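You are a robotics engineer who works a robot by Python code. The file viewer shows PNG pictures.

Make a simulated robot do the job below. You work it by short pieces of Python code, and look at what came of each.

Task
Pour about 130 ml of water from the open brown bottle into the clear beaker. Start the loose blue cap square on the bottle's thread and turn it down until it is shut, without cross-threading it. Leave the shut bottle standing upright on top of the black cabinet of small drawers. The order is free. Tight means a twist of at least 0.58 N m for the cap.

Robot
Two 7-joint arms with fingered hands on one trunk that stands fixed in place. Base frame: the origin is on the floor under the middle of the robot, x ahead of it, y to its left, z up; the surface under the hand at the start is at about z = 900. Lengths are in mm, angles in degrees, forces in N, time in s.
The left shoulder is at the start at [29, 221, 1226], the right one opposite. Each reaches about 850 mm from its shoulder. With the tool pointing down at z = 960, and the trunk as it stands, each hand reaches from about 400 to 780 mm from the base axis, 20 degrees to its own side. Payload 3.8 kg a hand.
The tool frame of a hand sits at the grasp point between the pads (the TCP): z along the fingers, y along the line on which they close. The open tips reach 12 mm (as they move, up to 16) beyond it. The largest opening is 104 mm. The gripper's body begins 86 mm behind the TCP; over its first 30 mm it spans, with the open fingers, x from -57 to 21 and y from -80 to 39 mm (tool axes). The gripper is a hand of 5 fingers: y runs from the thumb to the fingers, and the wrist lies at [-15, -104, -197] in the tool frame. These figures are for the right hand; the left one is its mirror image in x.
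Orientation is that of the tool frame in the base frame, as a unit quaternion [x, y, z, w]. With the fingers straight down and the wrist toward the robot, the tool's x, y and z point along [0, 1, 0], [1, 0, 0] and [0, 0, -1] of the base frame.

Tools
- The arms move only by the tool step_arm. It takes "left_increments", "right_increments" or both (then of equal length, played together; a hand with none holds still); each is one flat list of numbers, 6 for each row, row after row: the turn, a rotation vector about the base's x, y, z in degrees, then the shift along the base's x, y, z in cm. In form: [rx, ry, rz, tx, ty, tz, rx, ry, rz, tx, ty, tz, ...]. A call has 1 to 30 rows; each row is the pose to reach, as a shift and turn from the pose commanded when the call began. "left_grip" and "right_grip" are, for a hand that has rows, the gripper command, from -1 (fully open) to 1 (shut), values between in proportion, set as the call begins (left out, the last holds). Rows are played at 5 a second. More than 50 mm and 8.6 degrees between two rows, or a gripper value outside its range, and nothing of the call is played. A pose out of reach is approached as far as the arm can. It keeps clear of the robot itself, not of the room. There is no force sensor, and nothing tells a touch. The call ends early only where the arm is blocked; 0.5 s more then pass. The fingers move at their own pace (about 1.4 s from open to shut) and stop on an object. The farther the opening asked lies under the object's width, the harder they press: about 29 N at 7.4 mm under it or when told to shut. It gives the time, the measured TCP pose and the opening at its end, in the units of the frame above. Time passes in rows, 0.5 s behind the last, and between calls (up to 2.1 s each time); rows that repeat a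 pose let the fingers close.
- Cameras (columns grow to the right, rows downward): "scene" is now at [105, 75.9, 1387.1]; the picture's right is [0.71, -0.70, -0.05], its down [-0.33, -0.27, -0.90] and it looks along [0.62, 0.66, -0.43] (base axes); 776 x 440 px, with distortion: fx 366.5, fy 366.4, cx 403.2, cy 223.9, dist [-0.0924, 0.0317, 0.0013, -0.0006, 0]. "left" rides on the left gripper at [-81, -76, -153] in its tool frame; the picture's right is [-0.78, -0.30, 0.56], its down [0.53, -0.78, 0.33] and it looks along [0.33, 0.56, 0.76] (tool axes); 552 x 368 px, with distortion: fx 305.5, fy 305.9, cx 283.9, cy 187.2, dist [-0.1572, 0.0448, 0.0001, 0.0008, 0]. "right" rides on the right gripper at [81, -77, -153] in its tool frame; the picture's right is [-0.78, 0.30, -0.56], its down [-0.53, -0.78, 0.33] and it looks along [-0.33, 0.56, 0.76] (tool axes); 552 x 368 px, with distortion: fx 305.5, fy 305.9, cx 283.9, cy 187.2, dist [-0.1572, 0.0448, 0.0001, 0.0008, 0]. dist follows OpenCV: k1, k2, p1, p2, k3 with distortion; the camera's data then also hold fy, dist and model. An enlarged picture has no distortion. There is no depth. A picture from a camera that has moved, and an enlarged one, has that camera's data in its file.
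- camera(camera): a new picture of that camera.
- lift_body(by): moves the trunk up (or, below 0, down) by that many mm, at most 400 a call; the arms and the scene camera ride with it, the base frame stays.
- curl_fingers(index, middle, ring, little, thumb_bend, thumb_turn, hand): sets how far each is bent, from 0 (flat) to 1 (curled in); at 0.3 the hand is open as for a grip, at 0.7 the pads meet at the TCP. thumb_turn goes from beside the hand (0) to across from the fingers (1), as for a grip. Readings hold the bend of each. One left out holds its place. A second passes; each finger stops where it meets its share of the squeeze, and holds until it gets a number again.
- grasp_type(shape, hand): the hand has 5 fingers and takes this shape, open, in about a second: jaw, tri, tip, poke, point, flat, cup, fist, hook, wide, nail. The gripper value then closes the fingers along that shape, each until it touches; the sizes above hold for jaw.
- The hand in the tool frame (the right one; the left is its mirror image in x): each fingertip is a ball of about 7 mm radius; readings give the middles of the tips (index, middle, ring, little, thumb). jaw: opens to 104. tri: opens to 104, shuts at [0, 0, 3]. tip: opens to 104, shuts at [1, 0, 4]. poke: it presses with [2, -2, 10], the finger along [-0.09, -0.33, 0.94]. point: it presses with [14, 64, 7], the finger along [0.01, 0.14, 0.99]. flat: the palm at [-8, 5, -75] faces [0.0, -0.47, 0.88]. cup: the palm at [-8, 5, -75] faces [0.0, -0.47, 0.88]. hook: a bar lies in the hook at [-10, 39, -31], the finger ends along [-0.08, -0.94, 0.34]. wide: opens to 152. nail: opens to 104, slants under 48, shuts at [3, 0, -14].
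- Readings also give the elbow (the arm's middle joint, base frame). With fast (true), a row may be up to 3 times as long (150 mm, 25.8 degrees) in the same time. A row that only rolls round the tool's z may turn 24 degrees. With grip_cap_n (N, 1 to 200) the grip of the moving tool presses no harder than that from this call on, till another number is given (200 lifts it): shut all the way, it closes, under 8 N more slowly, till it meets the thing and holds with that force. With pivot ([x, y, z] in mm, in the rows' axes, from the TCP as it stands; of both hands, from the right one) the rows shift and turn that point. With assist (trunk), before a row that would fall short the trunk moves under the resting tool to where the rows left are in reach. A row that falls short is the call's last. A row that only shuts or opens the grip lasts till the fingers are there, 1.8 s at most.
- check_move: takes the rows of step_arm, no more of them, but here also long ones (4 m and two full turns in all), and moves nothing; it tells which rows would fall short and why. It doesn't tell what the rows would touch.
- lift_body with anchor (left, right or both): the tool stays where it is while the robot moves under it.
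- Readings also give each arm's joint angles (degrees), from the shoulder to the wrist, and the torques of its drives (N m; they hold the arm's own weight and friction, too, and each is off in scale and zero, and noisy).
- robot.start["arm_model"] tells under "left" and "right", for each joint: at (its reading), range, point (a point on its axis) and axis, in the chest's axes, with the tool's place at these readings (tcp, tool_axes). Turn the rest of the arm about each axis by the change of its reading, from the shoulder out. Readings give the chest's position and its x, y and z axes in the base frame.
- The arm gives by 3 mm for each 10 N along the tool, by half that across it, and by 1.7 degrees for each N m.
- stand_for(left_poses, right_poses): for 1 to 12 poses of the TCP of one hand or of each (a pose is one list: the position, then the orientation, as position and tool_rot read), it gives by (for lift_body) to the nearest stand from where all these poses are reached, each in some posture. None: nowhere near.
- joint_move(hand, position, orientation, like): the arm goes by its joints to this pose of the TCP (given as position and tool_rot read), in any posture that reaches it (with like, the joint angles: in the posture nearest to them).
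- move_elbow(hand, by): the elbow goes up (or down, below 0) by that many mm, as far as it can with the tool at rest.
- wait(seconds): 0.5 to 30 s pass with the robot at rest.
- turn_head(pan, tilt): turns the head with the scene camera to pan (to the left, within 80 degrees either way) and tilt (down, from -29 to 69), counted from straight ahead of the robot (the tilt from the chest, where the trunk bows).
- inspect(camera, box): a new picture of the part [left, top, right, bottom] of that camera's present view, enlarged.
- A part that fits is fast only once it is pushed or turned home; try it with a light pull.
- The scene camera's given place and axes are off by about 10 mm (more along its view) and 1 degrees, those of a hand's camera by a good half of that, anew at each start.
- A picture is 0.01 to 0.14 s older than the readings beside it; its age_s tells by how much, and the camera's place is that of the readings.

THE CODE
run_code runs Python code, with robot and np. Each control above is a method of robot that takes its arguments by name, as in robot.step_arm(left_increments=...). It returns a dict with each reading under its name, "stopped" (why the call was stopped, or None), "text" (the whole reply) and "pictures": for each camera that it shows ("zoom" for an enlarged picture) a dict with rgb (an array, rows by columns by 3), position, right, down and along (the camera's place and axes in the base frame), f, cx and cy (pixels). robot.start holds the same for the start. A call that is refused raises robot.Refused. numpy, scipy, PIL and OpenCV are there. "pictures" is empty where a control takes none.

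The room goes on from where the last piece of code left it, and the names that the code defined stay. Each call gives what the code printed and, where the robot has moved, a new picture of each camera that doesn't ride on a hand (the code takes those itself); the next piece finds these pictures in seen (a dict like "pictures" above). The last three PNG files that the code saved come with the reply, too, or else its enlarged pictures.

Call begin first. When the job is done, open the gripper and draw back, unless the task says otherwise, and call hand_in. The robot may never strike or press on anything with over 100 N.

Request:
begin()

```text
The code runs in /workdir/runs/start0.
time_s: 0.0
left_position: [294.4, 368.6, 1405.0]
left_tool_rot: [0.706, 0.708, 0.0, 0.001]
left_opening: 103.6
left_shape: jaw
left_bend: [0.3, 0.3, 0.3, 0.3, 0.3, 0.97]
left_fingertips: [[-6.4, 57.6, 3.4], [11.5, 58.9, 3.7], [27.2, 60.4, 0.0], [43.0, 56.7, -19.2], [0.3, -59.0, 1.8]]
left_joint angles: [37.3, 122.8, 16.5, 101.1, 124.4, -94.1, 18.3]
left_joint torques: [2.97, 7.69, 4.87, -3.85, -0.2, 0.83, -0.08]
left_elbow: [-38.1, 462.7, 1378.4]
right_position: [362.6, 33.7, 1442.0]
right_tool_rot: [0.707, 0.707, 0.0, 0.0]
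right_opening: 103.8
right_shape: jaw
right_bend: [0.3, 0.3, 0.3, 0.3, 0.3, 0.97]
right_fingertips: [[5.6, 57.7, 2.8], [-10.7, 58.7, 3.6], [-28.4, 59.7, 0.2], [-41.5, 57.3, -19.0], [-0.1, -59.2, 1.6]]
right_joint angles: [140.9, 10.1, -70.5, 74.4, -85.6, 113.0, -113.1]
right_joint torques: [9.69, 2.77, 4.52, -3.82, -0.67, -0.34, 0.01]
right_elbow: [220.9, -244.2, 1451.4]
trunk travel left (down, up): [-300.0, 156.0]
chest position: [-10.7, -0.7, 1228.5]
chest axes: [[0.9978, 0.0002, -0.0659], [-0.0002, 1.0, -0.0001], [0.0659, 0.0001, 0.9978]]
head pan, tilt: [45.2, 22.5]
at 0 s; pictures: scene
```

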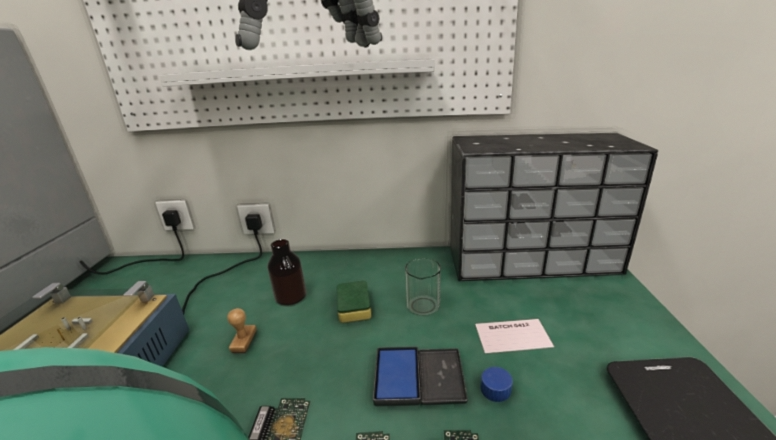

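```python
import json
s=robot.start
print(s.keys())
print(s['text'] if 'text' in s else '')
print(s['arm_model'])
for k,v in s['pictures'].items():
    print(k,{kk:vv for kk,vv in v.items() if kk!='rgb'})
from PIL import Image
def save(p,name):
    Image.fromarray(np.asarray(p['rgb']).astype(np.uint8)).save(name)
r=robot.camera(camera='left'); print(r['text']); save(r['pictures']['left'],'l.png')
r=robot.camera(camera='right'); print(r['text']); save(r['pictures']['right'],'r.png')
```

```text
dict_keys(['stopped', 'text', 'time_s', 'left_position', 'left_tool_rot', 'left_opening', 'left_shape', 'left_bend', 'left_fingertips', 'left_joint angles', 'left_joint torques', 'left_elbow', 'right_position', 'right_tool_rot', 'right_opening', 'right_shape', 'right_bend', 'right_fingertips', 'right_joint angles', 'right_joint torques', 'right_elbow', 'trunk travel left (down, up)', 'chest position', 'chest axes', 'head pan, tilt', 'pictures', 'arm_model'])
time_s: 0.0
left_position: [294.4, 368.6, 1405.0]
left_tool_rot: [0.706, 0.708, 0.0, 0.001]
left_opening: 103.6
left_shape: jaw
left_bend: [0.3, 0.3, 0.3, 0.3, 0.3, 0.97]
left_fingertips: [[-6.4, 57.6, 3.4], [11.5, 58.9, 3.7], [27.2, 60.4, 0.0], [43.0, 56.7, -19.2], [0.3, -59.0, 1.8]]
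left_joint angles: [37.3, 122.8, 16.5, 101.1, 124.4, -94.1, 18.3]
left_joint torques: [2.97, 7.69, 4.87, -3.85, -0.2, 0.83, -0.08]
left_elbow: [-38.1, 462.7, 1378.4]
right_position: [362.6, 33.7, 1442.0]
right_tool_rot: [0.707, 0.707, 0.0, 0.0]
right_opening: 103.8
right_shape: jaw
right_bend: [0.3, 0.3, 0.3, 0.3, 0.3, 0.97]
right_fingertips: [[5.6, 57.7, 2.8], [-10.7, 58.7, 3.6], [-28.4, 59.7, 0.2], [-41.5, 57.3, -19.0], [-0.1, -59.2, 1.6]]
right_joint angles: [140.9, 10.1, -70.5, 74.4, -85.6, 113.0, -113.1]
right_joint torques: [9.69, 2.77, 4.52, -3.82, -0.67, -0.34, 0.01]
right_elbow: [220.9, -244.2, 1451.4]
trunk travel left (down, up): [-300.0, 156.0]
chest position: [-10.7, -0.7, 1228.5]
chest axes: [[0.9978, 0.0002, -0.0659], [-0.0002, 1.0, -0.0001], [0.0659, 0.0001, 0.9978]]
head pan, tilt: [45.2, 22.5]
{'left': {'at': [37.32, 122.82, 16.48, 101.07, 124.44, -94.13, 18.29], 'range': [[-66.0, 170.0], [-23.0, 147.0], [-147.0, 147.0], [2.0, 144.0], [-164.0, 164.0], [-115.0, 115.0], [-172.0, 172.0]], 'point': [[39.8, 151.9, 0.3], [39.8, 221.0, 0.3], [11.0, 294.6, 38.0], [-37.9, 461.8, 149.0], [26.4, 452.5, 236.6], [175.7, 382.9, 386.9], [211.7, 383.0, 345.3]], 'axis': [[0.0, -1.0, -0.0001], [0.7952, -0.0001, 0.6063], [0.3286, -0.8403, -0.4311], [0.7142, 0.5198, -0.4687], [-0.6696, 0.3124, -0.6739], [-0.2358, -0.9497, -0.206], [-0.6543, -0.0016, 0.7563]], 'slides': [False, False, False, False, False, False, False], 'tcp': [293.2, 368.2, 197.1], 'tool_axes': [[-0.0016, 1.0, 0.0007], [0.9977, 0.0016, 0.0674], [0.0674, 0.0008, -0.9977]]}, 'right': {'at': [140.92, 10.14, -70.46, 74.35, -85.61, 113.04, -113.14], 'range': [[-66.0, 170.0], [-23.0, 147.0], [-147.0, 147.0], [2.0, 144.0], [-164.0, 164.0], [-115.0, 115.0], [-172.0, 172.0]], 'point': [[39.8, -152.2, 0.2], [39.8, -221.2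, 0.2], [94.2, -236.7, 67.2], [216.4, -245.2, 233.4], [237.2, -168.9, 308.5], [241.3, 19.7, 427.4], [277.2, 19.8, 385.8]], 'axis': [[0.0, -1.0, -0.0001], [0.7764, 0.0001, -0.6303], [0.6204, -0.1762, 0.7642], [-0.7688, -0.3293, 0.5482], [0.0181, 0.8458, 0.5333], [-0.6962, 0.3934, -0.6004], [0.6533, 0.0007, -0.7571]], 'slides': [False, False, False, False, False, False, False], 'tcp': [358.5, 34.9, 237.5], 'tool_axes': [[-0.0001, 1.0, 0.0008], [0.9978, 0.0, 0.0661], [0.0661, 0.0008, -0.9978]]}}
scene {'position': array([ 105. ,   75.9, 1387.1]), 'right': array([ 0.7087, -0.704 , -0.0467]), 'down': array([-0.3301, -0.2724, -0.9038]), 'along': array([ 0.6235,  0.6559, -0.4254]), 'f': 366.5, 'cx': 403.2, 'cy': 223.9, 'fy': 366.4, 'dist': array([-0.0924,  0.0317,  0.0013, -0.0006,  0.    ]), 'model': 'radial', 'age_s': 0.086}
right {'position': array([ 286.3,  116.2, 1594.3]), 'right': array([ 0.298 , -0.7761,  0.5558]), 'down': array([-0.7765, -0.5357, -0.3317]), 'along': array([ 0.5552, -0.3328, -0.7622]), 'f': 305.5, 'cx': 283.9, 'cy': 187.2, 'fy': 305.9, 'dist': array([-1.572e-01,  4.480e-02,  1.000e-04,  8.000e-04,  0.000e+00]), 'model': 'radial', 'age_s': 0.103}
left {'position': array([ 218.5,  288.1, 1558.3]), 'right': array([-0.294 , -0.7766, -0.5571]), 'down': array([-0.7776,  0.5333, -0.333 ]), 'along': array([ 0.5557,  0.3353, -0.7607]), 'f': 305.5, 'cx': 283.9, 'cy': 187.2, 'fy': 305.9, 'dist': array([-1.572e-01,  4.480e-02,  1.000e-04,  8.000e-04,  0.000e+00]), 'model': 'radial', 'age_s': 0.098}
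taken
taken
at 0 s; pictures: l.png, r.png
```

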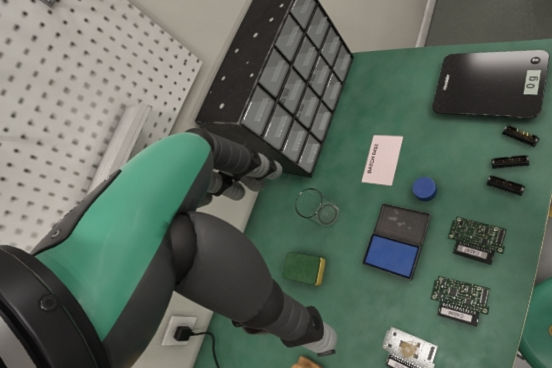

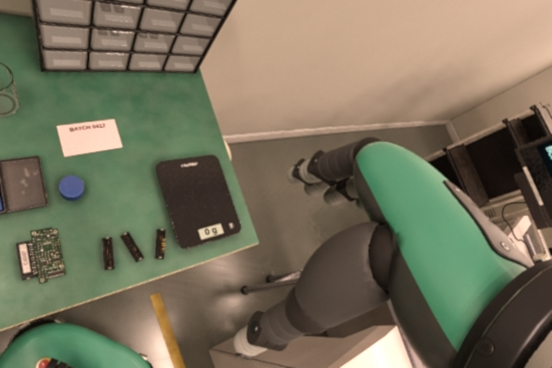

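```python
r=robot.inspect(camera='scene',box=[240,225,340,315]); print(r['text']); save(r['pictures']['zoom'],'z1.png'); print({kk:vv for kk,vv in r['pictures']['zoom'].items() if kk!='rgb'}, r['pictures']['zoom']['rgb'].shape)
r=robot.inspect(camera='scene',box=[375,245,475,325]); save(r['pictures']['zoom'],'z2.png')
r=robot.inspect(camera='scene',box=[450,350,550,420]); save(r['pictures']['zoom'],'z3.png')
```

```text
4.81 times; it has an f, cx and cy of its own
{'position': array([ 105. ,   75.9, 1387.1]), 'right': array([ 0.7087, -0.704 , -0.0467]), 'down': array([-0.3301, -0.2724, -0.9038]), 'along': array([ 0.6235,  0.6559, -0.4254]), 'f': 1763.2, 'cx': 941.4, 'cy': -4.8, 'age_s': 0.086} (443, 776, 3)
at 0 s; pictures: z1.png, z2.png, z3.png
```

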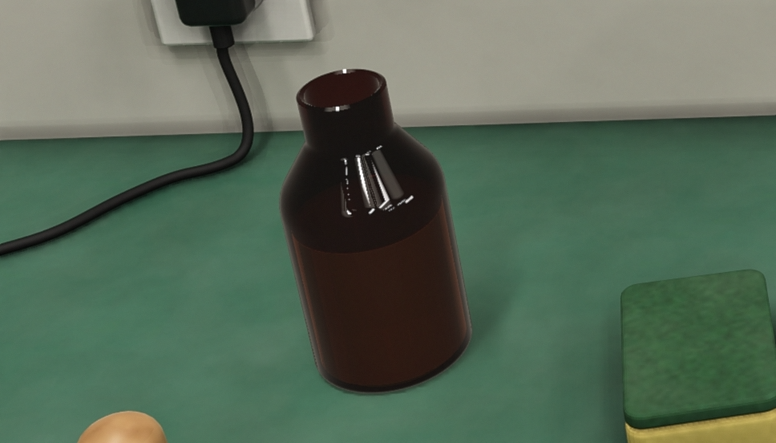

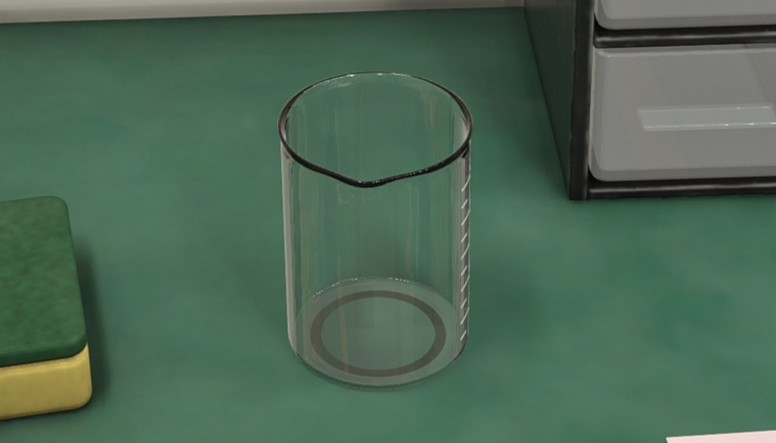

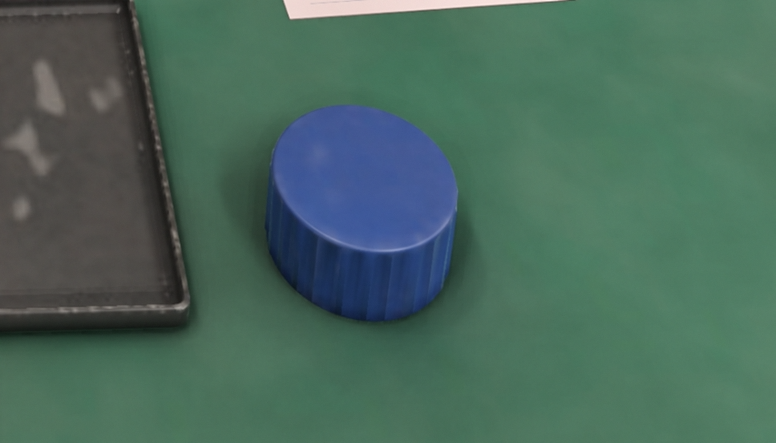

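```python
import cv2
from scipy.spatial.transform import Rotation as Rot
np.set_printoptions(precision=2,suppress=True,linewidth=160)
def ray(p,u,v):
    fy=p.get('fy',p['f'])
    x=(u-p['cx'])/p['f']; y=(v-p['cy'])/fy
    if 'dist' in p and p['dist'] is not None:
        K=np.array([[p['f'],0,p['cx']],[0,fy,p['cy']],[0,0,1.]])
        x,y=cv2.undistortPointsIter(np.array([[[u,v]]],float),K,np.array(p['dist'],float),None,None,(3,50,1e-9))[0,0]
    d=x*np.array(p['right'])+y*np.array(p['down'])+np.array(p['along'])
    return np.array(p['position'],float),d/np.linalg.norm(d)
def onz(p,u,v,z):
    o,d=ray(p,u,v); return o+d*(z-o[2])/d[2]
def proj(p,P):
    P=np.atleast_2d(np.array(P,float))-np.array(p['position'])
    Z=P@np.array(p['along']); x=P@np.array(p['right'])/Z; y=P@np.array(p['down'])/Z
    if 'dist' in p and p['dist'] is not None:
        k1,k2,p1,p2,k3=p['dist']; r2=x*x+y*y; g=1+k1*r2+k2*r2*r2+k3*r2**3
        x,y=x*g+2*p1*x*y+p2*(r2+2*x*x), y*g+p1*(r2+2*y*y)+2*p2*x*y
    return np.c_[p['f']*x+p['cx'],p.get('fy',p['f'])*y+p['cy']]
def tri(rays):
    A=np.zeros((3,3));b=np.zeros(3)
    for o,d in rays:
        M=np.eye(3)-np.outer(d,d);A+=M;b+=M@o
    X=np.linalg.solve(A,b)
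    return X,[round(float(np.linalg.norm(np.cross(X-o,d))),1) for o,d in rays]
S0=robot.start['pictures']['scene']
L0=robot.camera(camera='left')['pictures']['left']
R0=robot.camera(camera='right')['pictures']['right']
print('cap top',tri([ray(S0,497,378),ray(L0,425,187),ray(R0,71,185)]))
print('card corner',tri([ray(S0,476,324),ray(L0,362,182),ray(R0,57,125)]))
print('card corner',tri([ray(S0,553,346),ray(L0,404,136),ray(R0,122,147)]))
print('cab fr bottom',tri([ray(S0,627,274),ray(L0,354,54),ray(R0,197,72)]))
print('cab fl bottom',tri([ray(S0,459,280),ray(L0,312,177),ray(R0,42,71)]))
print('cab fl top',tri([ray(S0,464,155),ray(L0,242,126)]))
for n,(u,v) in dict(bottle=(290,295),beaker=(423,305),cap=(497,389),sponge=(354,315),stamp=(242,342),wall1=(110,257),wall2=(450,247),edgeR=(770,420)).items():
    print(n,onz(S0,u,v,900))
```

```text
cap top (array([472.64, 265.84, 933.36]), [5.1, 1.0, 5.8])
card corner (array([575.6 , 376.71, 909.45]), [5.4, 2.4, 7.6])
card corner (array([614.77, 238.32, 913.04]), [6.4, 0.8, 7.1])
cab fr bottom (array([943.32, 210.72, 913.52]), [6.5, 2.2, 4.6])
cab fl bottom (array([659.88, 481.23, 921.11]), [6.4, 2.5, 8.9])
cab fl top (array([ 648.65,  477.22, 1208.59]), [2.3, 2.3])
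bottle [384.58 757.1  900.  ]
beaker [560.99 507.52 900.  ]
cap [479.83 273.24 900.  ]
sponge [441.13 591.44 900.  ]
stamp [240.36 688.28 900.  ]
wall1 [ 101.76 1339.39  900.  ]
wall2 [796.43 623.03 900.  ]
edgeR [692.04 -49.66 900.  ]
at 0 s; pictures: none, as the robot has not moved
```

```python
r=robot.turn_head(pan=45,tilt=45); S1=r['pictures']['scene']; save(S1,'a.png'); print(r['text'])
r=robot.turn_head(pan=70,tilt=30); S2=r['pictures']['scene']; save(S2,'b.png')
r=robot.turn_head(pan=15,tilt=35); S3=r['pictures']['scene']; save(S3,'c.png')
for p in (S0,S1,S2,S3): print(p['position'],p['right'],p['down'],p['along'])
```

```text
Traceback (most recent call last):
  File "code4", line 1, in <module>
    r=robot.turn_head(pan=45,tilt=45); S1=r['pictures']['scene']; save(S1,'a.png'); print(r['text'])
                                          ~~~~~~~~~~~~~^^^^^^^^^
KeyError: 'scene'
at 1 s; pictures: scene
```

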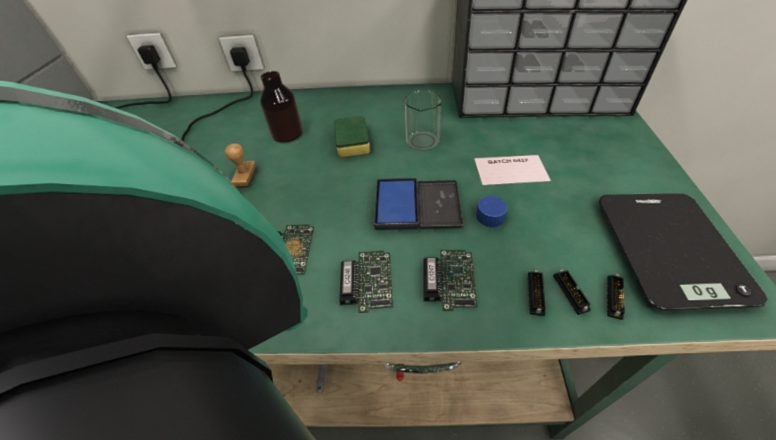

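```python
def cam(c='scene',name=None):
    p=robot.camera(camera=c)['pictures'][c]
    if name: save(p,name)
    return p
def zoom(c,box,name=None):
    p=robot.inspect(camera=c,box=[int(b) for b in box])['pictures']['zoom']
    if name: save(p,name)
    return p
S1=cam()
r=robot.turn_head(pan=70,tilt=15); S2=cam('scene','b.png'); print(r['text'])
r=robot.turn_head(pan=10,tilt=35); S3=cam('scene','c.png')
r=robot.turn_head(pan=45,tilt=5); S4=cam('scene','d.png')
for p in (S0,S1,S2,S3,S4): print(p['position'],p['right'],p['down'],p['along'])
```

```text
time_s: 2.6
left_position: [294.4, 368.6, 1405.0]
left_tool_rot: [0.706, 0.708, 0.0, 0.001]
left_opening: 103.6
left_shape: jaw
left_bend: [0.3, 0.3, 0.3, 0.3, 0.3, 0.97]
left_fingertips: [[-6.4, 57.6, 3.4], [11.5, 58.9, 3.7], [27.2, 60.4, 0.0], [43.0, 56.7, -19.2], [0.3, -59.0, 1.8]]
left_joint angles: [37.3, 122.8, 16.5, 101.1, 124.4, -94.1, 18.3]
left_joint torques: [2.91, 7.96, 4.65, -4.02, -0.25, 0.81, -0.05]
left_elbow: [-38.1, 462.7, 1378.4]
right_position: [362.5, 33.7, 1442.1]
right_tool_rot: [0.707, 0.707, 0.0, 0.0]
right_opening: 103.8
right_shape: jaw
right_bend: [0.3, 0.3, 0.3, 0.3, 0.3, 0.97]
right_fingertips: [[5.6, 57.7, 2.8], [-10.7, 58.7, 3.6], [-28.4, 59.7, 0.2], [-41.5, 57.3, -19.0], [-0.1, -59.2, 1.6]]
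right_joint angles: [140.9, 10.1, -70.5, 74.3, -85.6, 113.0, -113.1]
right_joint torques: [9.65, 2.8, 4.35, -3.45, -0.62, -0.34, 0.02]
right_elbow: [220.9, -244.2, 1451.4]
trunk travel left (down, up): [-300.0, 156.0]
chest position: [-10.7, -0.6, 1228.5]
chest axes: [[0.9978, 0.0, -0.0659], [0.0, 1.0, -0.0002], [0.0659, 0.0002, 0.9978]]
head pan, tilt: [70.1, 15.0]
[ 105.    75.9 1387.1] [ 0.71 -0.7  -0.05] [-0.33 -0.27 -0.9 ] [ 0.62  0.66 -0.43]
[  92.5   65.1 1348.5] [ 0.7  -0.71 -0.05] [-0.55 -0.5  -0.67] [ 0.45  0.5  -0.74]
[  67.7  101.7 1403.7] [ 0.94 -0.34 -0.06] [-0.15 -0.24 -0.96] [ 0.31  0.91 -0.28]
[ 127.3   17.6 1363.1] [ 0.17 -0.98 -0.01] [-0.62 -0.1  -0.78] [ 0.77  0.14 -0.62]
[ 107.6   75.8 1419.8] [ 0.71 -0.71 -0.05] [-0.13 -0.06 -0.99] [ 0.7   0.7  -0.13]
at 6 s; pictures: scene, b.png, c.png, d.png
```

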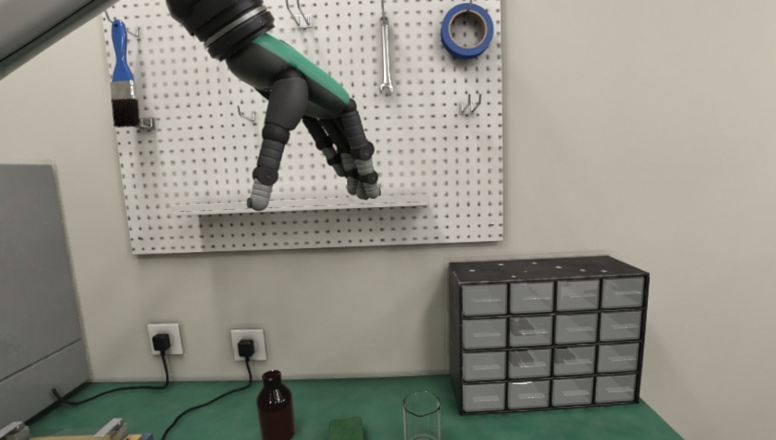

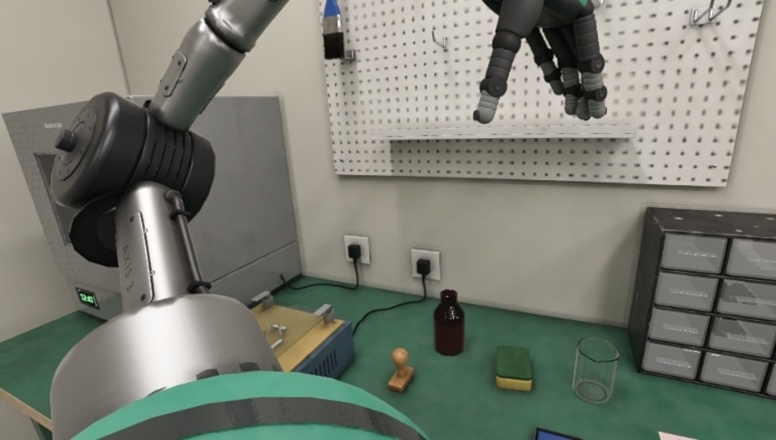

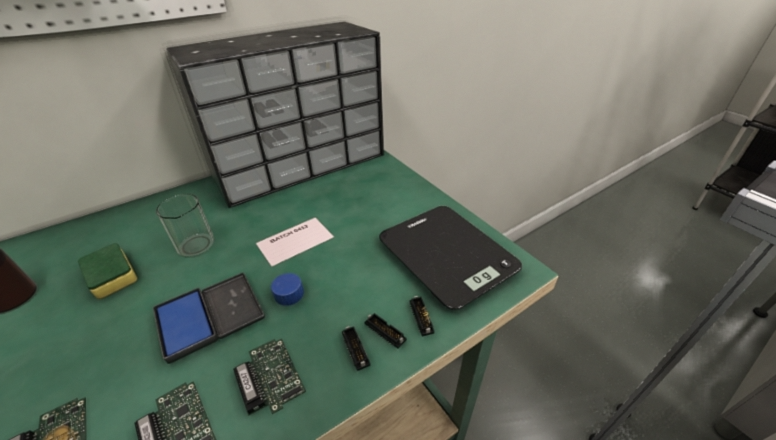

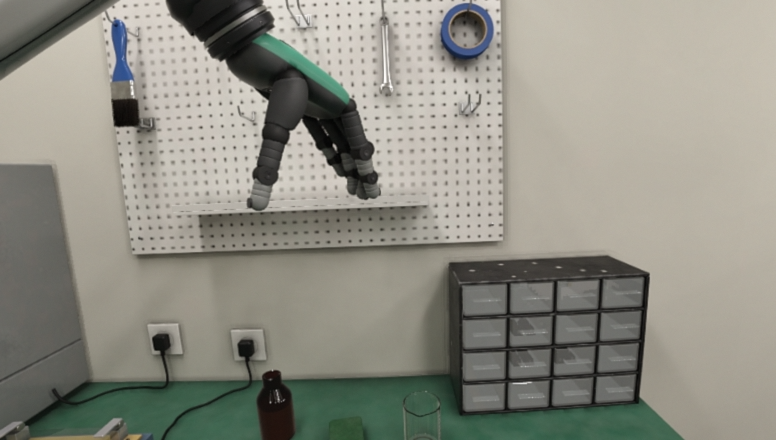

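```python
import time
ST={'r':r}
def upd(r):
    if 'left_position' in r: ST['r']=r
    if r.get('stopped'): print('STOPPED:',r['stopped'])
    return r
upd(robot.wait(seconds=0.5))
def pose(h):
    r=ST['r']; return np.array(r[h+'_position'],float),Rot.from_quat(r[h+'_tool_rot'])
def show(h):
    r=ST['r']; p,R=pose(h); M=R.as_matrix()
    print(h,'t',r['time_s'],'p',p,'x',np.round(M[:,0],3).tolist(),'y',np.round(M[:,1],3).tolist(),'z',np.round(M[:,2],3).tolist(),'open',r[h+'_opening'],'\n   q',r[h+'_joint angles'],'elb',r[h+'_elbow'],'tq',r[h+'_joint torques'])
def side(phi,pitch):
    f,p=np.radians([phi,pitch])
    z=np.array([np.cos(f)*np.cos(p),np.sin(f)*np.cos(p),-np.sin(p)]); y=np.array([-np.sin(f),np.cos(f),0])
    return Rot.from_matrix(np.c_[np.cross(y,z),y,z])
def down(yaw):
    return Rot.from_euler('z',yaw,degrees=True)*Rot.from_matrix(np.array([[0,1,0],[1,0,0],[0,0,-1.]]).T)
def interp(p0,R0,p1,R1,step=30,astep=6):
    rv=(R1*R0.inv()).as_rotvec()
    n=max(1,int(np.ceil(max(np.linalg.norm(p1-p0)/step,np.degrees(np.linalg.norm(rv))/astep))))
    return [(p0+(p1-p0)*k/n,Rot.from_rotvec(rv*k/n)*R0) for k in range(1,n+1)]
def rows(h,path,base=None):
    p0,R0=base if base else pose(h)
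    out=[]
    for p,R in path:
        out+=list(np.degrees((R*R0.inv()).as_rotvec()))+list((np.array(p)-p0)/10)
    return [float(x) for x in out]
def play(h,path,grip=None,**kw):
    base=pose(h); r=None
    for i in range(0,len(path),30):
        seg=path[i:i+30]
        a={h+'_increments':rows(h,seg,base)}
        if grip is not None: a[h+'_grip']=grip
        r=upd(robot.step_arm(**a,**kw))
        if r.get('stopped'): break
        base=(np.array(seg[-1][0]),seg[-1][1])
    return r
def goto(h,p=None,R=None,step=30,astep=6,grip=None,**kw):
    p0,R0=pose(h); p=p0 if p is None else np.array(p,float); R=R0 if R is None else R
    return play(h,interp(p0,R0,p,R,step,astep),grip,**kw)
def chk(h,wps,step=60,astep=12):
    p0,R0=pose(h); path=[]
    for p,R in wps:
        path+=interp(p0,R0,np.array(p,float),R,step,astep); p0,R0=np.array(p,float),R
    r=robot.check_move(**{h+'_increments':rows(h,path[:30])}); print(len(path),r['text']); return r
def P7(p,R): return [float(x) for x in list(p)+list(R.as_quat())]
for nm,p,R in [('grasp',(385,757,970),side(40,10)),('cab',(760,500,1275),side(20,10)),('capping',(478,270,970),side(-10,10))]:
    print(nm,robot.stand_for(left_poses=[P7(p,R)])['text'])
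print(robot.stand_for(right_poses=[P7((478,270,915),down(45))])['text'])
chk('left',[((300,520,1200),side(40,10)),((300,680,1100),side(40,10)),((385,757,970),side(40,10))])
```

```text
grasp by: 0.0
cab by: -100.0
capping by: 0.0
by: -200.0
19 left hand would fall short: row 6, 7, 8, 9, 10, 11, 12, 13, 14, 15, 16, 17, 18, 19 (row 6: joint 4 at its end (1 is at the shoulder); short by 16.0 mm and 9.0 degrees; another posture of the arm reaches the last pose; with assist the robot looks for a place from which the rows are in reach)
left fingertips at the last pose, as now bent (base frame): [[351.0, 804.0, 976.0], [349.0, 803.0, 960.0], [343.0, 800.0, 944.0], [329.0, 784.0, 932.0], [425.0, 713.0, 971.0]]
at 6 s; pictures: scene
```

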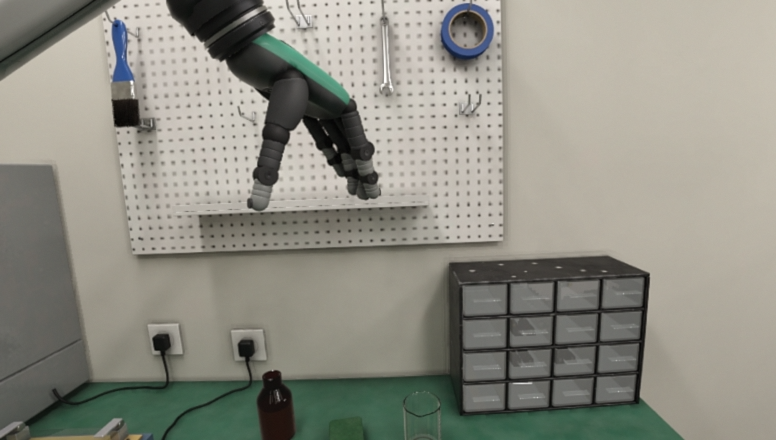

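```python
from scipy.optimize import least_squares
AM=robot.start['arm_model']
def chest():
    r=ST['r']; return np.array(r['chest position'],float),np.array(r['chest axes'],float).T
def rotm(a,t):
    a=a/np.linalg.norm(a);K=np.array([[0,-a[2],a[1]],[a[2],0,-a[0]],[-a[1],a[0],0]])
    return np.eye(3)+np.sin(t)*K+(1-np.cos(t))*K@K
def fk(h,q,ch=None):
    m=AM[h]; cp,cR=ch if ch else chest()
    R=cR.copy(); t=cp.copy(); pts=[]; axs=[]
    for i in range(7):
        a=np.array(m['axis'][i]);p=np.array(m['point'][i])
        pts.append(R@p+t); axs.append(R@a)
        Ri=rotm(a,np.radians(q[i]-m['at'][i]))
        t=R@(p-Ri@p)+t; R=R@Ri
    return R@np.array(m['tcp'])+t, R@np.array(m['tool_axes']).T, np.array(pts), np.array(axs)
def ik(h,p,R,q0,ch=None,wreg=0.02,margin=3,n=60):
    rg=np.array(AM[h]['range'],float); q=np.clip(np.array(q0,float),rg[:,0]+margin,rg[:,1]-margin); Rm=R.as_matrix()
    for it in range(n):
        pp,RR,pts,axs=fk(h,q,ch)
        e=np.r_[np.array(p)-pp,200*Rot.from_matrix(Rm@RR.T).as_rotvec()]
        if np.linalg.norm(e)<0.3: break
        J=np.r_[np.cross(axs,pp-pts).T,200*axs.T]
        free=np.ones(7,bool)
        for _ in range(3):
            Jf=J*free
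            dq=np.degrees(Jf.T@np.linalg.solve(Jf@Jf.T+100*np.eye(6),e))
            dq*=min(1,15/max(1e-9,np.abs(dq).max()))
            bad=((q+dq<rg[:,0]+margin)|(q+dq>rg[:,1]-margin))&free&((q<=rg[:,0]+margin+1e-6)|(q>=rg[:,1]-margin-1e-6))
            if not bad.any(): break
            free&=~bad
        q=np.clip(q+dq,rg[:,0]+margin,rg[:,1]-margin)
    return q,np.linalg.norm(e)
def marg(h,q):
    rg=np.array(AM[h]['range'],float); return np.minimum(q-rg[:,0],rg[:,1]-q).min()
def iks(h,p,R,ch=None,N=60,seed=0):
    rng=np.random.default_rng(seed); rg=np.array(AM[h]['range'],float); out=[]
    for _ in range(N):
        q,e=ik(h,p,R,rng.uniform(rg[:,0],rg[:,1]),ch)
        if e<1: out.append(q)
    out.sort(key=lambda q:-marg(h,q)); return out
for h in ('left','right'):
    f=fk(h,ST['r'][h+'_joint angles']); print(f[0],f[1],f[2])
for q in iks('left',(385,757,970),side(40,10))[:25]:
    print(np.round(q),round(marg('left',q)),np.round(fk('left',q)[2][3]))
```

```text
[ 295.04  367.56 1405.71] [[-0.  1.  0.]
 [ 1.  0.  0.]
 [ 0.  0. -1.]] [[  29.03  151.3  1226.16]
 [  29.03  220.4  1226.15]
 [   2.81  294.02 1265.65]
 [ -38.6   461.27 1379.58]
 [  31.35  451.92 1462.73]
 [ 190.23  382.21 1602.8 ]
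 [ 223.42  382.32 1558.93]]
[ 362.65   34.77 1441.33] [[-0.  1.  0.]
 [ 1.  0.  0.]
 [ 0.  0. -1.]] [[  29.03 -152.8  1226.09]
 [  29.03 -221.8  1226.1 ]
 [  87.75 -237.23 1289.36]
 [ 220.71 -245.57 1447.08]
 [ 246.39 -169.13 1520.51]
 [ 258.24   19.68 1638.55]
 [ 291.32   19.76 1594.68]]
[ -1.  26.  35.  88. 133.  47. -25.] 31 [ 31. 363. 969.]
[ 24.   3.  61.  88. 124.  23. -57.] 26 [144. 263. 960.]
[ 31.   0.  68.  88. -53. -18. 113.] 23 [171. 249. 971.]
[ 35.  -2.  72.  88. 131.  15. -77.] 21 [190. 241. 981.]
[-12.  42.  24.  88. 143.  59. -10.] 21 [  -2.  424. 1017.]
[ 40.  -3.  77.  88. -42. -12.  90.] 20 [206. 235. 992.]
[ 65.  -3. 102.  88.  49. -15. -29.] 20 [ 283.  234. 1079.]
[  89.   89. -127.   88.   -2.  -74. -145.] 20 [  56.  512. 1206.]
[ 60.  -4.  97.  88.  40. -11. -13.] 19 [ 270.  230. 1059.]
[ 59.  -4.  97.  88.  39. -11. -12.] 19 [ 269.  230. 1057.]
[51. -4. 88. 88.  6. -8. 30.] 19 [ 245.  228. 1028.]
[ -47.   96.    4.   88.    3.  -74. -140.] 19 [  74.  510. 1224.]
[  42.   -3.   79.   88.  146.   10. -100.] 18 [ 216.  233. 1000.]
[ -3.  28.  33.  88. -46. -49. 157.] 15 [ 24. 373. 975.]
[100.  18. 138.  88.  49. -45. -78.] 9 [ 301.  331. 1235.]
[ -53.  120.  -13.   88. -159.   69.   63.] 5 [ 164.  476. 1279.]
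[  59.   -4.   97.   88. -141.   11.  167.] 5 [ 269.  230. 1058.]
[  46.   -4.   83.   88.  160.    9. -119.] 4 [ 229.  230. 1011.]
[  54.   -4.   91.   88. -160.    9. -167.] 4 [ 254.  228. 1038.]
[ 105.   24.  143.   88. -134.   50.   96.] 4 [ 289.  354. 1254.]
[ -52.  119.  -12.   88. -160.   70.   61.] 4 [ 157.  480. 1277.]
[ -63.  138.  -24.   88. -146.   61.   79.] 3 [ 232.  423. 1286.]
[ -24.   65.   10.   88.  -21.  -69. -169.] 3 [   0.  487. 1107.]
[ -52.  118.  -12.   88. -161.   70.   60.] 3 [ 155.  481. 1276.]
[  54.   -4.   91.   88. -159.    9. -169.] 3 [ 255.  228. 1039.]
at 6 s; pictures: none, as the robot has not moved
```

```python
VIEWS=[]
def grab(c,n=2):
    p=cam(c); H,W=p['rgb'].shape[:2]; tiles=[]
    for i in range(n):
        for j in range(n):
            tiles.append(zoom(c,[W*i//n,H*j//n,W*(i+1)//n,H*(j+1)//n]))
    VIEWS.append(dict(cam=c,full=p,tiles=tiles,r=ST['r'])); return p
upd(robot.turn_head(pan=45,tilt=35))
grab('scene',3);grab('left',3);grab('right',3)
print([t['rgb'].shape for t in VIEWS[1]['tiles']],[t['f'] for t in VIEWS[1]['tiles']])
for u in (300,500,700): print('edge',onz(S1,u,354-(u-300)*0.025,900))
p=np.array([380,600,1150.]);R=side(35,25)
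q,e=ik('left',p,R,[-12,42,24,88,143,59,-10]); print(q,e,fk('left',q)[2])
```

```text
[(372, 552, 3), (372, 552, 3), (372, 552, 3), (372, 552, 3), (372, 552, 3), (372, 552, 3), (372, 552, 3), (372, 552, 3), (372, 552, 3)] [740.0, 755.6, 740.3, 832.7, 896.5, 834.4, 754.6, 777.3, 755.6]
edge [118.2  307.53 900.  ]
edge [299.54 127.57 900.  ]
edge [478.61 -59.35 900.  ]
[  2.41  34.57  30.82 129.36 159.41  96.23 -63.59] 0.0009324656179822792 [[  29.03  151.2  1226.16]
 [  29.03  220.3  1226.16]
 [  27.26  269.96 1154.06]
 [  48.86  398.48  993.8 ]
 [ 136.19  415.78 1056.8 ]
 [ 288.21  408.28 1219.76]
 [ 301.85  458.23 1201.18]]
at 8 s; pictures: scene, 054_zoom.png, 055_zoom.png, 056_zoom.png
```

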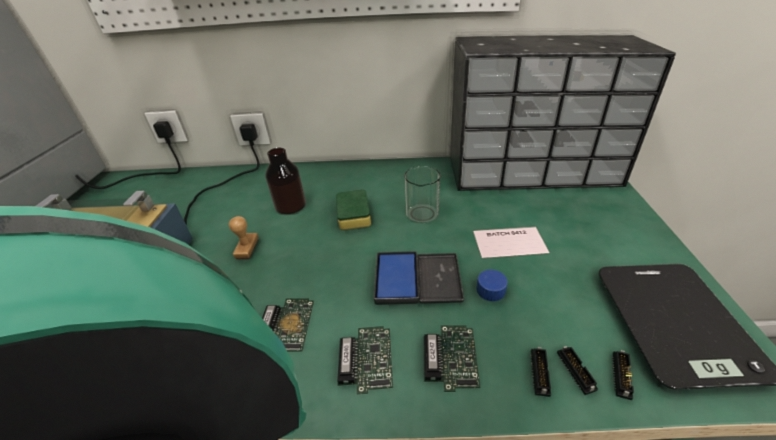

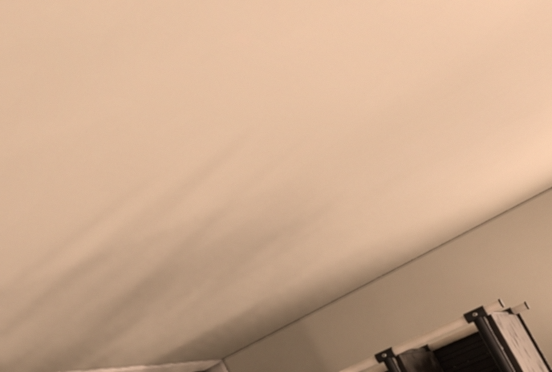

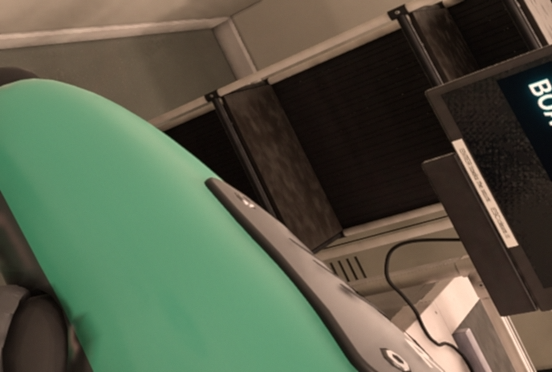

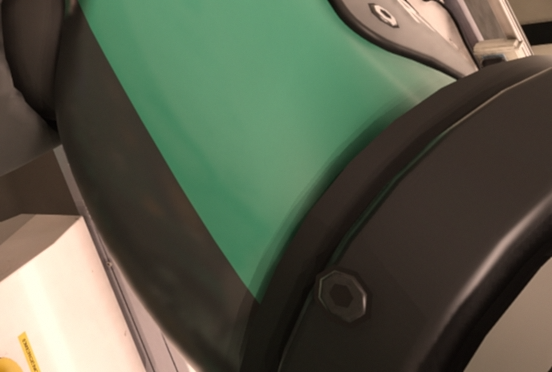

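```python
def qnow(h): return np.array(ST['r'][h+'_joint angles'],float)
def jpath(h,q1,n=8):
    q0=qnow(h)
    for k in range(n+1):
        f=fk(h,q0+(q1-q0)*k/n); print(k,'tcp',np.round(f[0]),'w',round(f[0][:2]@[.712,.702]),'wrist',np.round(f[2][5]),'elb',np.round(f[2][3]))
p=np.array([400,600,1200.]);R=side(30,35)
sol=iks('left',p,R,N=80)
for q in sol[:25]: print(np.round(q),round(marg('left',q)),np.round(fk('left',q)[2][3]))
print(qnow('left'))
chk('left',[((400,560,1330),down(20)),((420,640,1230),side(30,40))])
```

```text
[ 48.   1.  39. 123. -47. -86.  63.] 21 [ 248.  244. 1032.]
[ 42.   9.  35. 123. -42. -92.  70.] 21 [ 224.  281. 1016.]
[ 46.   3.  38. 123. -46. -87.  65.] 21 [ 243.  251. 1028.]
[  37.  118.  -32.  123. -132.   85.  -16.] 21 [ -16.  487. 1341.]
[  48.    1.   39.  123.  132.   85. -117.] 21 [ 248.  242. 1032.]
[ 51.  -3.  41. 123. -50. -82.  61.] 20 [ 258.  226. 1042.]
[  51.   -3.   41.  123.  130.   82. -120.] 20 [ 259.  223. 1044.]
[ 82. 103. -66. 123.  36. -97. 151.] 18 [  -8.  511. 1246.]
[ 35.  18.  32. 123. -34. -98.  78.] 17 [ 194.  325. 1007.]
[ 94. 102. -77. 123.  34. -98. 149.] 17 [  -5.  512. 1232.]
[ 35.  19.  31. 123. -33. -99.  79.] 16 [ 189.  332. 1007.]
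[ 100.  102.  -82.  123. -147.   99.  -32.] 16 [  -4.  512. 1227.]
[ 102.  102.  -84.  123. -148.   99.  -33.] 16 [  -4.  512. 1225.]
[104. 102. -86. 123.  32. -99. 147.] 16 [  -3.  512. 1222.]
[ 109.  102.  -90.  123. -149.  100.  -34.] 15 [  -1.  512. 1217.]
[ 110.  102.  -91.  123.   31. -100.  146.] 15 [  -1.  512. 1217.]
[ 113.  102.  -94.  123.   31. -100.  145.] 15 [  -0.  512. 1213.]
[ 113.  102.  -94.  123. -149.  100.  -34.] 15 [  -1.  512. 1214.]
[  32.   24.   30.  123.  -29. -101.   83.] 14 [ 174.  351. 1007.]
[  21.  134.  -27.  123. -123.   71.   -5.] 13 [  -3.  441. 1417.]
[ 50. 110. -40. 123.  43. -90. 159.] 13 [ -16.  501. 1301.]
[ 130.  103. -109.  123.   28. -102.  142.] 13 [   5.  511. 1196.]
[ 131.  103. -109.  123.   28. -102.  142.] 13 [   5.  511. 1196.]
[ 31.  24.  30. 123. 151. 101. -97.] 13 [ 173.  353. 1007.]
[ 127.  103. -106.  123. -152.  102.  -37.] 12 [   4.  511. 1199.]
[ 37.3 122.8  16.5 101.1 124.4 -94.1  18.3]
14 every row is in reach
left fingertips at the last pose, as now bent (base frame): [[397.0, 693.0, 1234.0], [387.0, 689.0, 1220.0], [375.0, 683.0, 1210.0], [355.0, 668.0, 1210.0], [451.0, 589.0, 1230.0]]
at 8 s; pictures: scene
```

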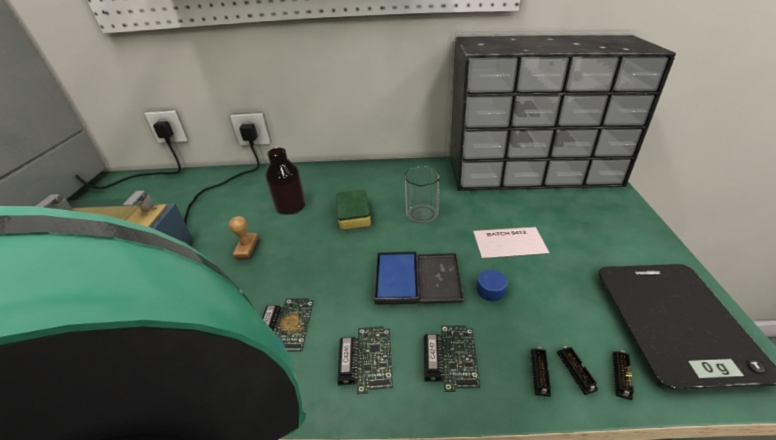

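```python
goto('left',(380,540,1330),down(20)); show('left'); upd(robot.wait(seconds=0.5))
p=grab('left',3); save(p,'a.png')
goto('left',(400,620,1230),side(30,50)); show('left'); upd(robot.wait(seconds=0.5))
p=grab('left',3); save(p,'b.png')
print(ST['r']['chest position'])
```

```text
left t 9.5 p [ 379.1  540.  1331.7] x [-0.336, 0.942, -0.0] y [0.942, 0.336, 0.003] z [0.003, 0.0, -1.0] open 103.6 
   q [30.5, 115.8, 2.2, 87.3, 104.2, -84.1, 15.5] elb [-1.6, 482.7, 1354.3] tq [6.22, 11.7, 6.43, -2.28, -0.27, 0.95, -0.05]
left t 14.2 p [ 400.   619.7 1230.2] x [-0.662, -0.39, -0.64] y [-0.502, 0.865, -0.008] z [0.557, 0.316, -0.768] open 103.6 
   q [28.1, 115.6, -15.7, 107.7, 63.6, -90.8, 141.9] elb [7.4, 488.1, 1348.8] tq [6.85, 12.16, 7.26, -2.88, -0.94, 0.16, -0.16]
[-10.7, 0.2, 1227.3]
at 15 s; pictures: scene, a.png, b.png
```

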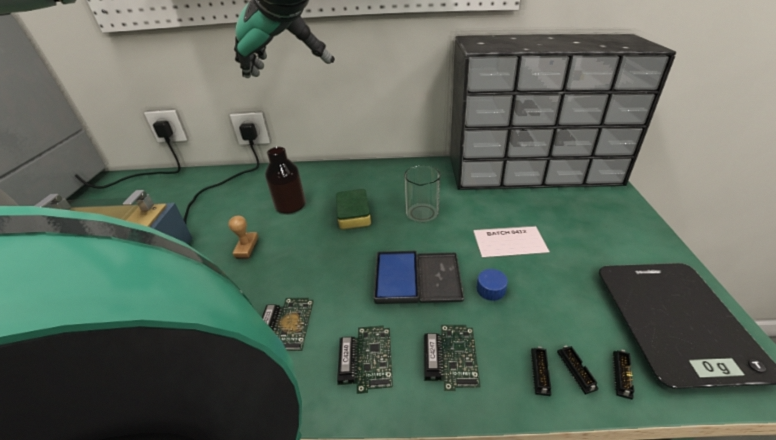

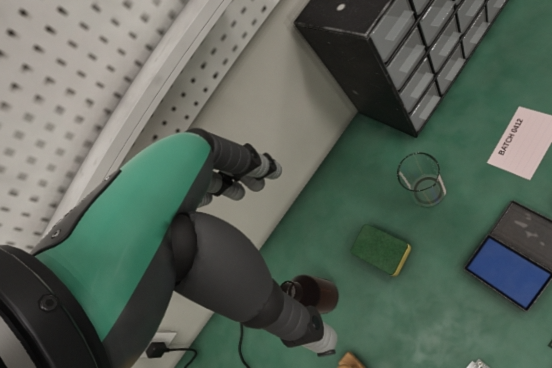

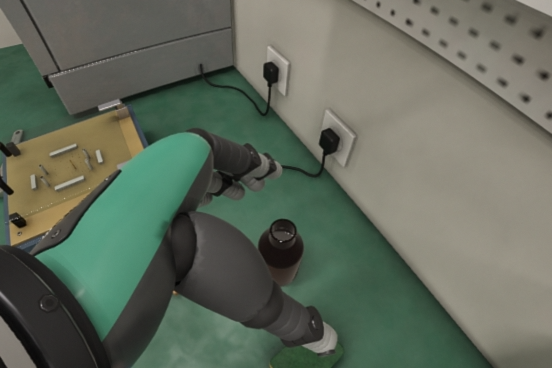

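```python
ZB=[zoom('left',[238,210,334,290],'z1.png')]
goto('left',(430,480,1200),side(-10,55)); show('left'); upd(robot.wait(seconds=0.5))
p=grab('left',3); save(p,'a.png')
goto('left',(450,330,1180),side(-30,65)); show('left'); upd(robot.wait(seconds=0.5))
p=grab('left',3); save(p,'b.png')
```

```text
left t 16.6 p [ 429.5  480.4 1199.5] x [-0.806, 0.146, -0.574] y [0.176, 0.984, 0.003] z [0.566, -0.098, -0.819] open 103.6 
   q [44.2, 117.1, -27.3, 125.4, 70.1, -70.3, 120.1] elb [-28.4, 487.9, 1333.7] tq [4.7, 7.96, 7.15, -2.93, -0.79, 0.26, -0.08]
left t 18.7 p [ 450.1  328.4 1181.8] x [-0.787, 0.453, -0.42] y [0.498, 0.867, 0.003] z [0.365, -0.207, -0.908] open 103.6 
   q [6.3, 114.0, 15.3, 129.6, 77.0, -76.5, 116.5] elb [51.0, 488.3, 1351.6] tq [8.44, 7.93, 6.3, -3.66, -0.86, 0.32, -0.14]
at 19 s; pictures: scene, z1.png, a.png, b.png
```

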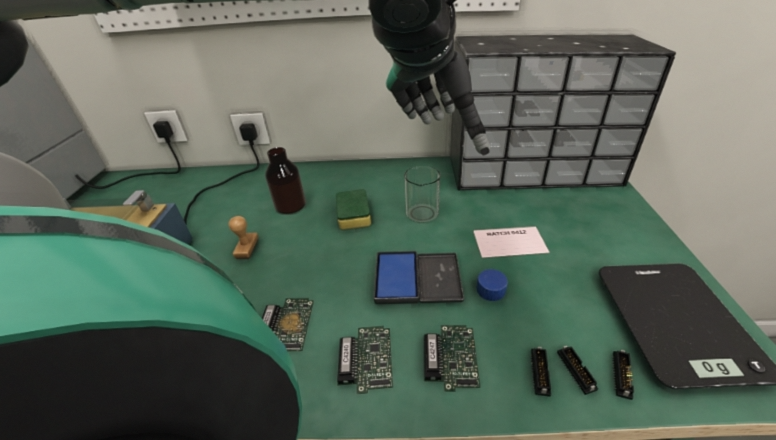

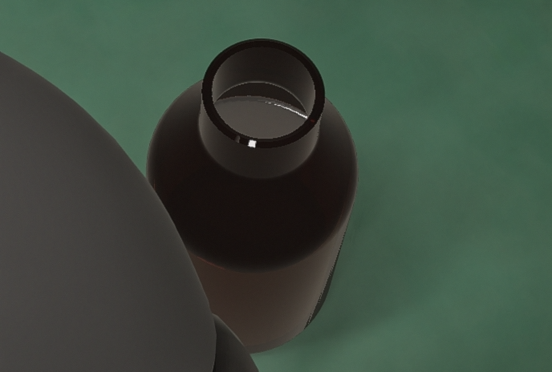

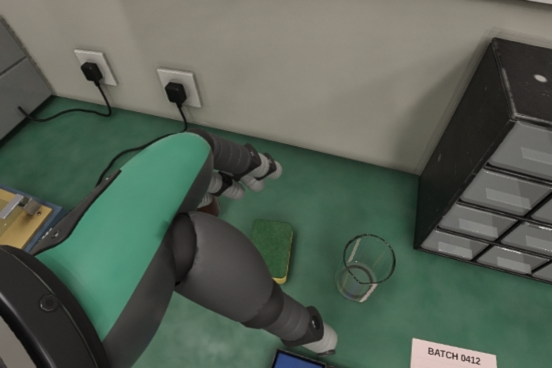

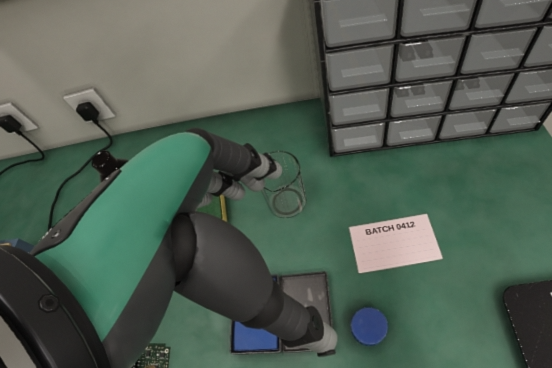

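```python
goto('left',(430,230,1200),down(-20)); show('left'); upd(robot.wait(seconds=0.5))
p=grab('left',3); save(p,'a.png')
goto('left',(560,330,1110),side(-10,45)); show('left'); upd(robot.wait(seconds=0.5))
p=grab('left',3); save(p,'b.png')
c=proj(p,[555,500,955])[0]; print(c)
ZK=[zoom('left',[c[0]-75,c[1]-50,c[0]+75,c[1]+50],'z1.png')]
```

```text
left t 22.3 p [ 429.4  229.2 1198.9] x [0.346, 0.938, 0.001] y [0.938, -0.346, -0.002] z [-0.001, 0.002, -1.0] open 103.6 
   q [-4.5, 116.3, 30.8, 121.2, 108.6, -59.0, 24.5] elb [76.0, 477.9, 1360.8] tq [9.25, 6.8, 6.78, -3.86, -0.26, 0.89, -0.06]
left t 27.0 p [ 560.2  331.1 1111.6] x [-0.695, 0.125, -0.708] y [0.174, 0.985, 0.003] z [0.698, -0.121, -0.706] open 103.6 
   q [-32.4, 125.3, 30.2, 119.1, 50.4, -70.9, 163.6] elb [157.0, 448.5, 1356.6] tq [13.17, 5.73, 6.53, -2.72, -0.94, -0.27, -0.23]
[200.75 194.22]
at 28 s; pictures: scene, a.png, b.png, z1.png
```

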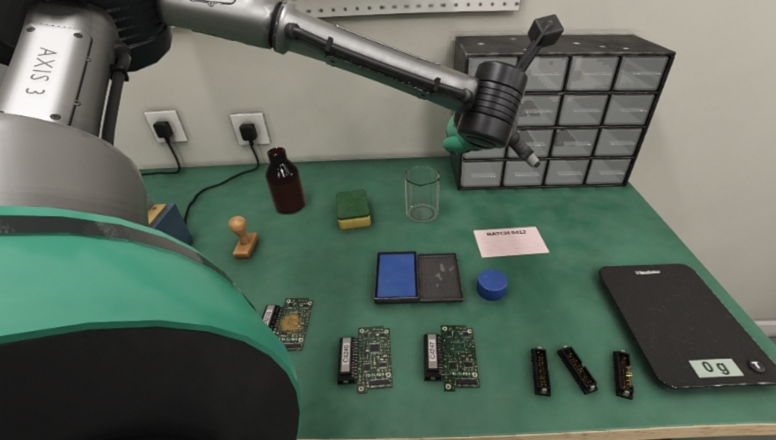

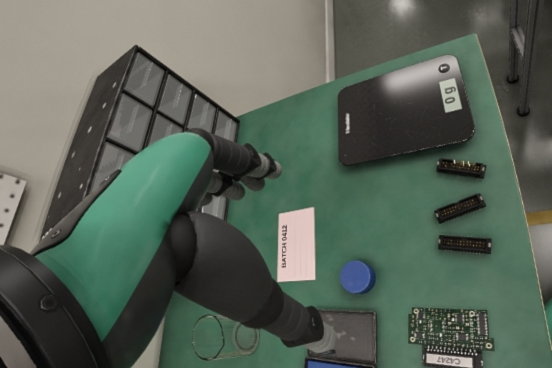

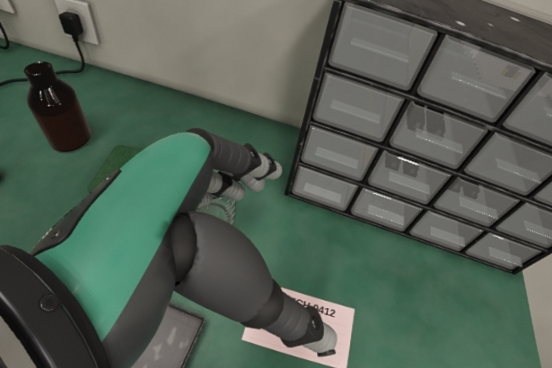

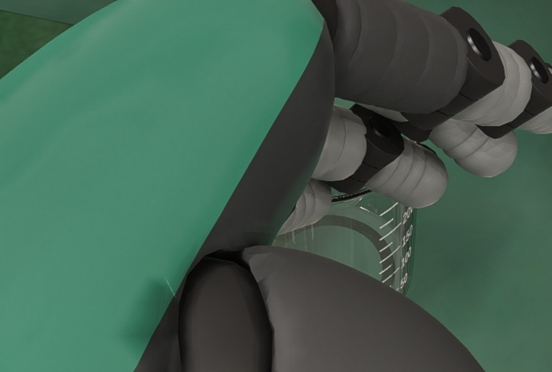

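```python
goto('left',(430,480,1230),side(0,65)); goto('left',(330,620,1250),down(30)); show('left'); upd(robot.wait(seconds=0.5))
p=grab('left',3); save(p,'a.png')
show('right')
chk('right',[((450,100,1300),down(30)),((450,150,1200),down(60))])
for yaw in (-30,0,30,60,90,120,150,180):
    s=iks('right',(478,270,1050),down(yaw),N=25)
    print(yaw,[(np.round(q).astype(int).tolist()) for q in s[:2]])
```

```text
left t 32.3 p [ 331.   620.8 1252.4] x [-0.5, 0.866, -0.005] y [0.866, 0.5, 0.007] z [0.009, -0.001, -1.0] open 103.6 
   q [16.4, 75.0, 46.6, 93.5, 57.3, -111.4, 9.0] elb [62.5, 507.4, 1176.8] tq [6.32, 15.11, 4.62, 1.76, -0.15, 0.89, -0.04]
right t 32.8 p [ 361.7   34.9 1442. ] x [0.0, 1.0, 0.0] y [1.0, 0.0, 0.0] z [0.0, 0.0, -1.0] open 103.8 
   q [141.0, 10.1, -70.4, 74.2, -85.6, 113.1, -113.2] elb [216.9, -242.8, 1446.6] tq [9.46, 2.52, 4.34, -3.67, -0.66, -0.33, 0.0]
6 every row is in reach
right fingertips at the last pose, as now bent (base frame): [[475.0, 203.0, 1197.0], [490.0, 196.0, 1196.0], [505.0, 187.0, 1200.0], [517.0, 178.0, 1219.0], [421.0, 99.0, 1198.0]]
-30 []
0 []
30 [[94, -16, -87, 62, -120, 69, -127], [101, -16, -94, 62, 69, -64, 56]]
60 [[94, -12, -87, 60, 80, -57, 14], [89, -13, -79, 60, 72, -62, 13]]
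90 [[92, -19, -80, 39, 101, -64, -36], [104, -20, -108, 40, 136, -55, -42]]
120 []
150 []
180 []
at 33 s; pictures: scene, a.png
```

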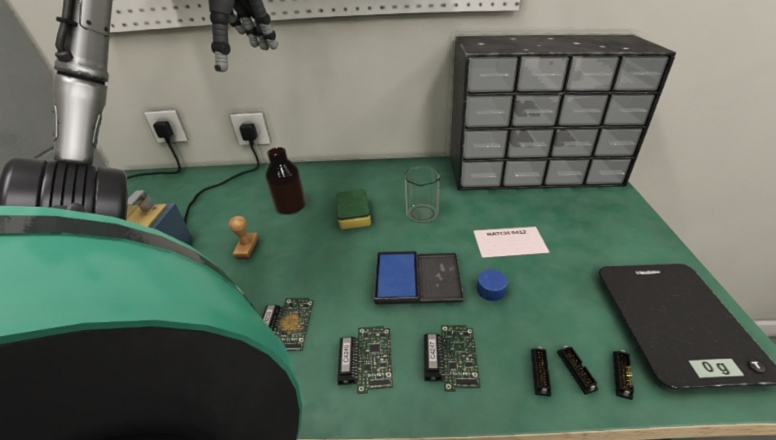

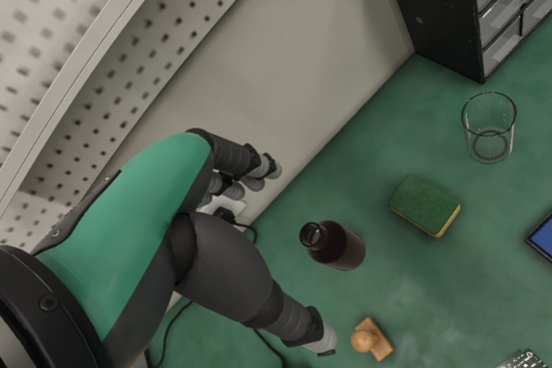

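```python
goto('right',(450,100,1300),down(30)); show('right'); upd(robot.wait(seconds=0.5))
p=grab('right',3); save(p,'a.png')
goto('right',(450,180,1180),down(75)); show('right'); upd(robot.wait(seconds=0.5))
p=grab('right',3); save(p,'b.png')
goto('right',(480,220,1150),Rot.from_euler('z',70,degrees=True)*Rot.from_euler('y',-25,degrees=True)*down(0)); show('right'); upd(robot.wait(seconds=0.5))
p=grab('right',3); save(p,'c.png')
```

```text
right t 34.4 p [ 450.1  100.  1299.2] x [-0.504, 0.864, -0.005] y [0.864, 0.504, -0.004] z [-0.001, -0.006, -1.0] open 103.8 
   q [124.2, 12.9, -79.5, 83.0, -87.7, 83.1, -135.4] elb [281.1, -257.9, 1374.6] tq [12.61, 2.38, 6.72, -3.29, -0.6, -0.68, 0.04]
right t 36.8 p [ 450.7  167.  1200.5] x [-0.923, 0.384, -0.004] y [0.384, 0.923, 0.003] z [0.004, 0.001, -1.0] open 103.8 
   q [105.7, 6.6, -73.8, 78.7, -86.6, 72.3, -172.3] elb [317.2, -228.4, 1285.8] tq [14.41, 1.6, 7.21, -0.91, -0.15, -0.94, 0.05]
right t 38.8 p [ 479.   219.2 1149.9] x [-0.941, 0.337, -0.0] y [0.306, 0.853, 0.422] z [0.142, 0.397, -0.907] open 103.8 
   q [91.8, 12.3, -77.0, 87.9, -99.1, 40.6, -173.0] elb [322.1, -252.7, 1216.8] tq [15.29, -0.82, 8.72, -0.27, -0.01, -1.16, -0.05]
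at 39 s; pictures: scene, a.png, b.png, c.png
```

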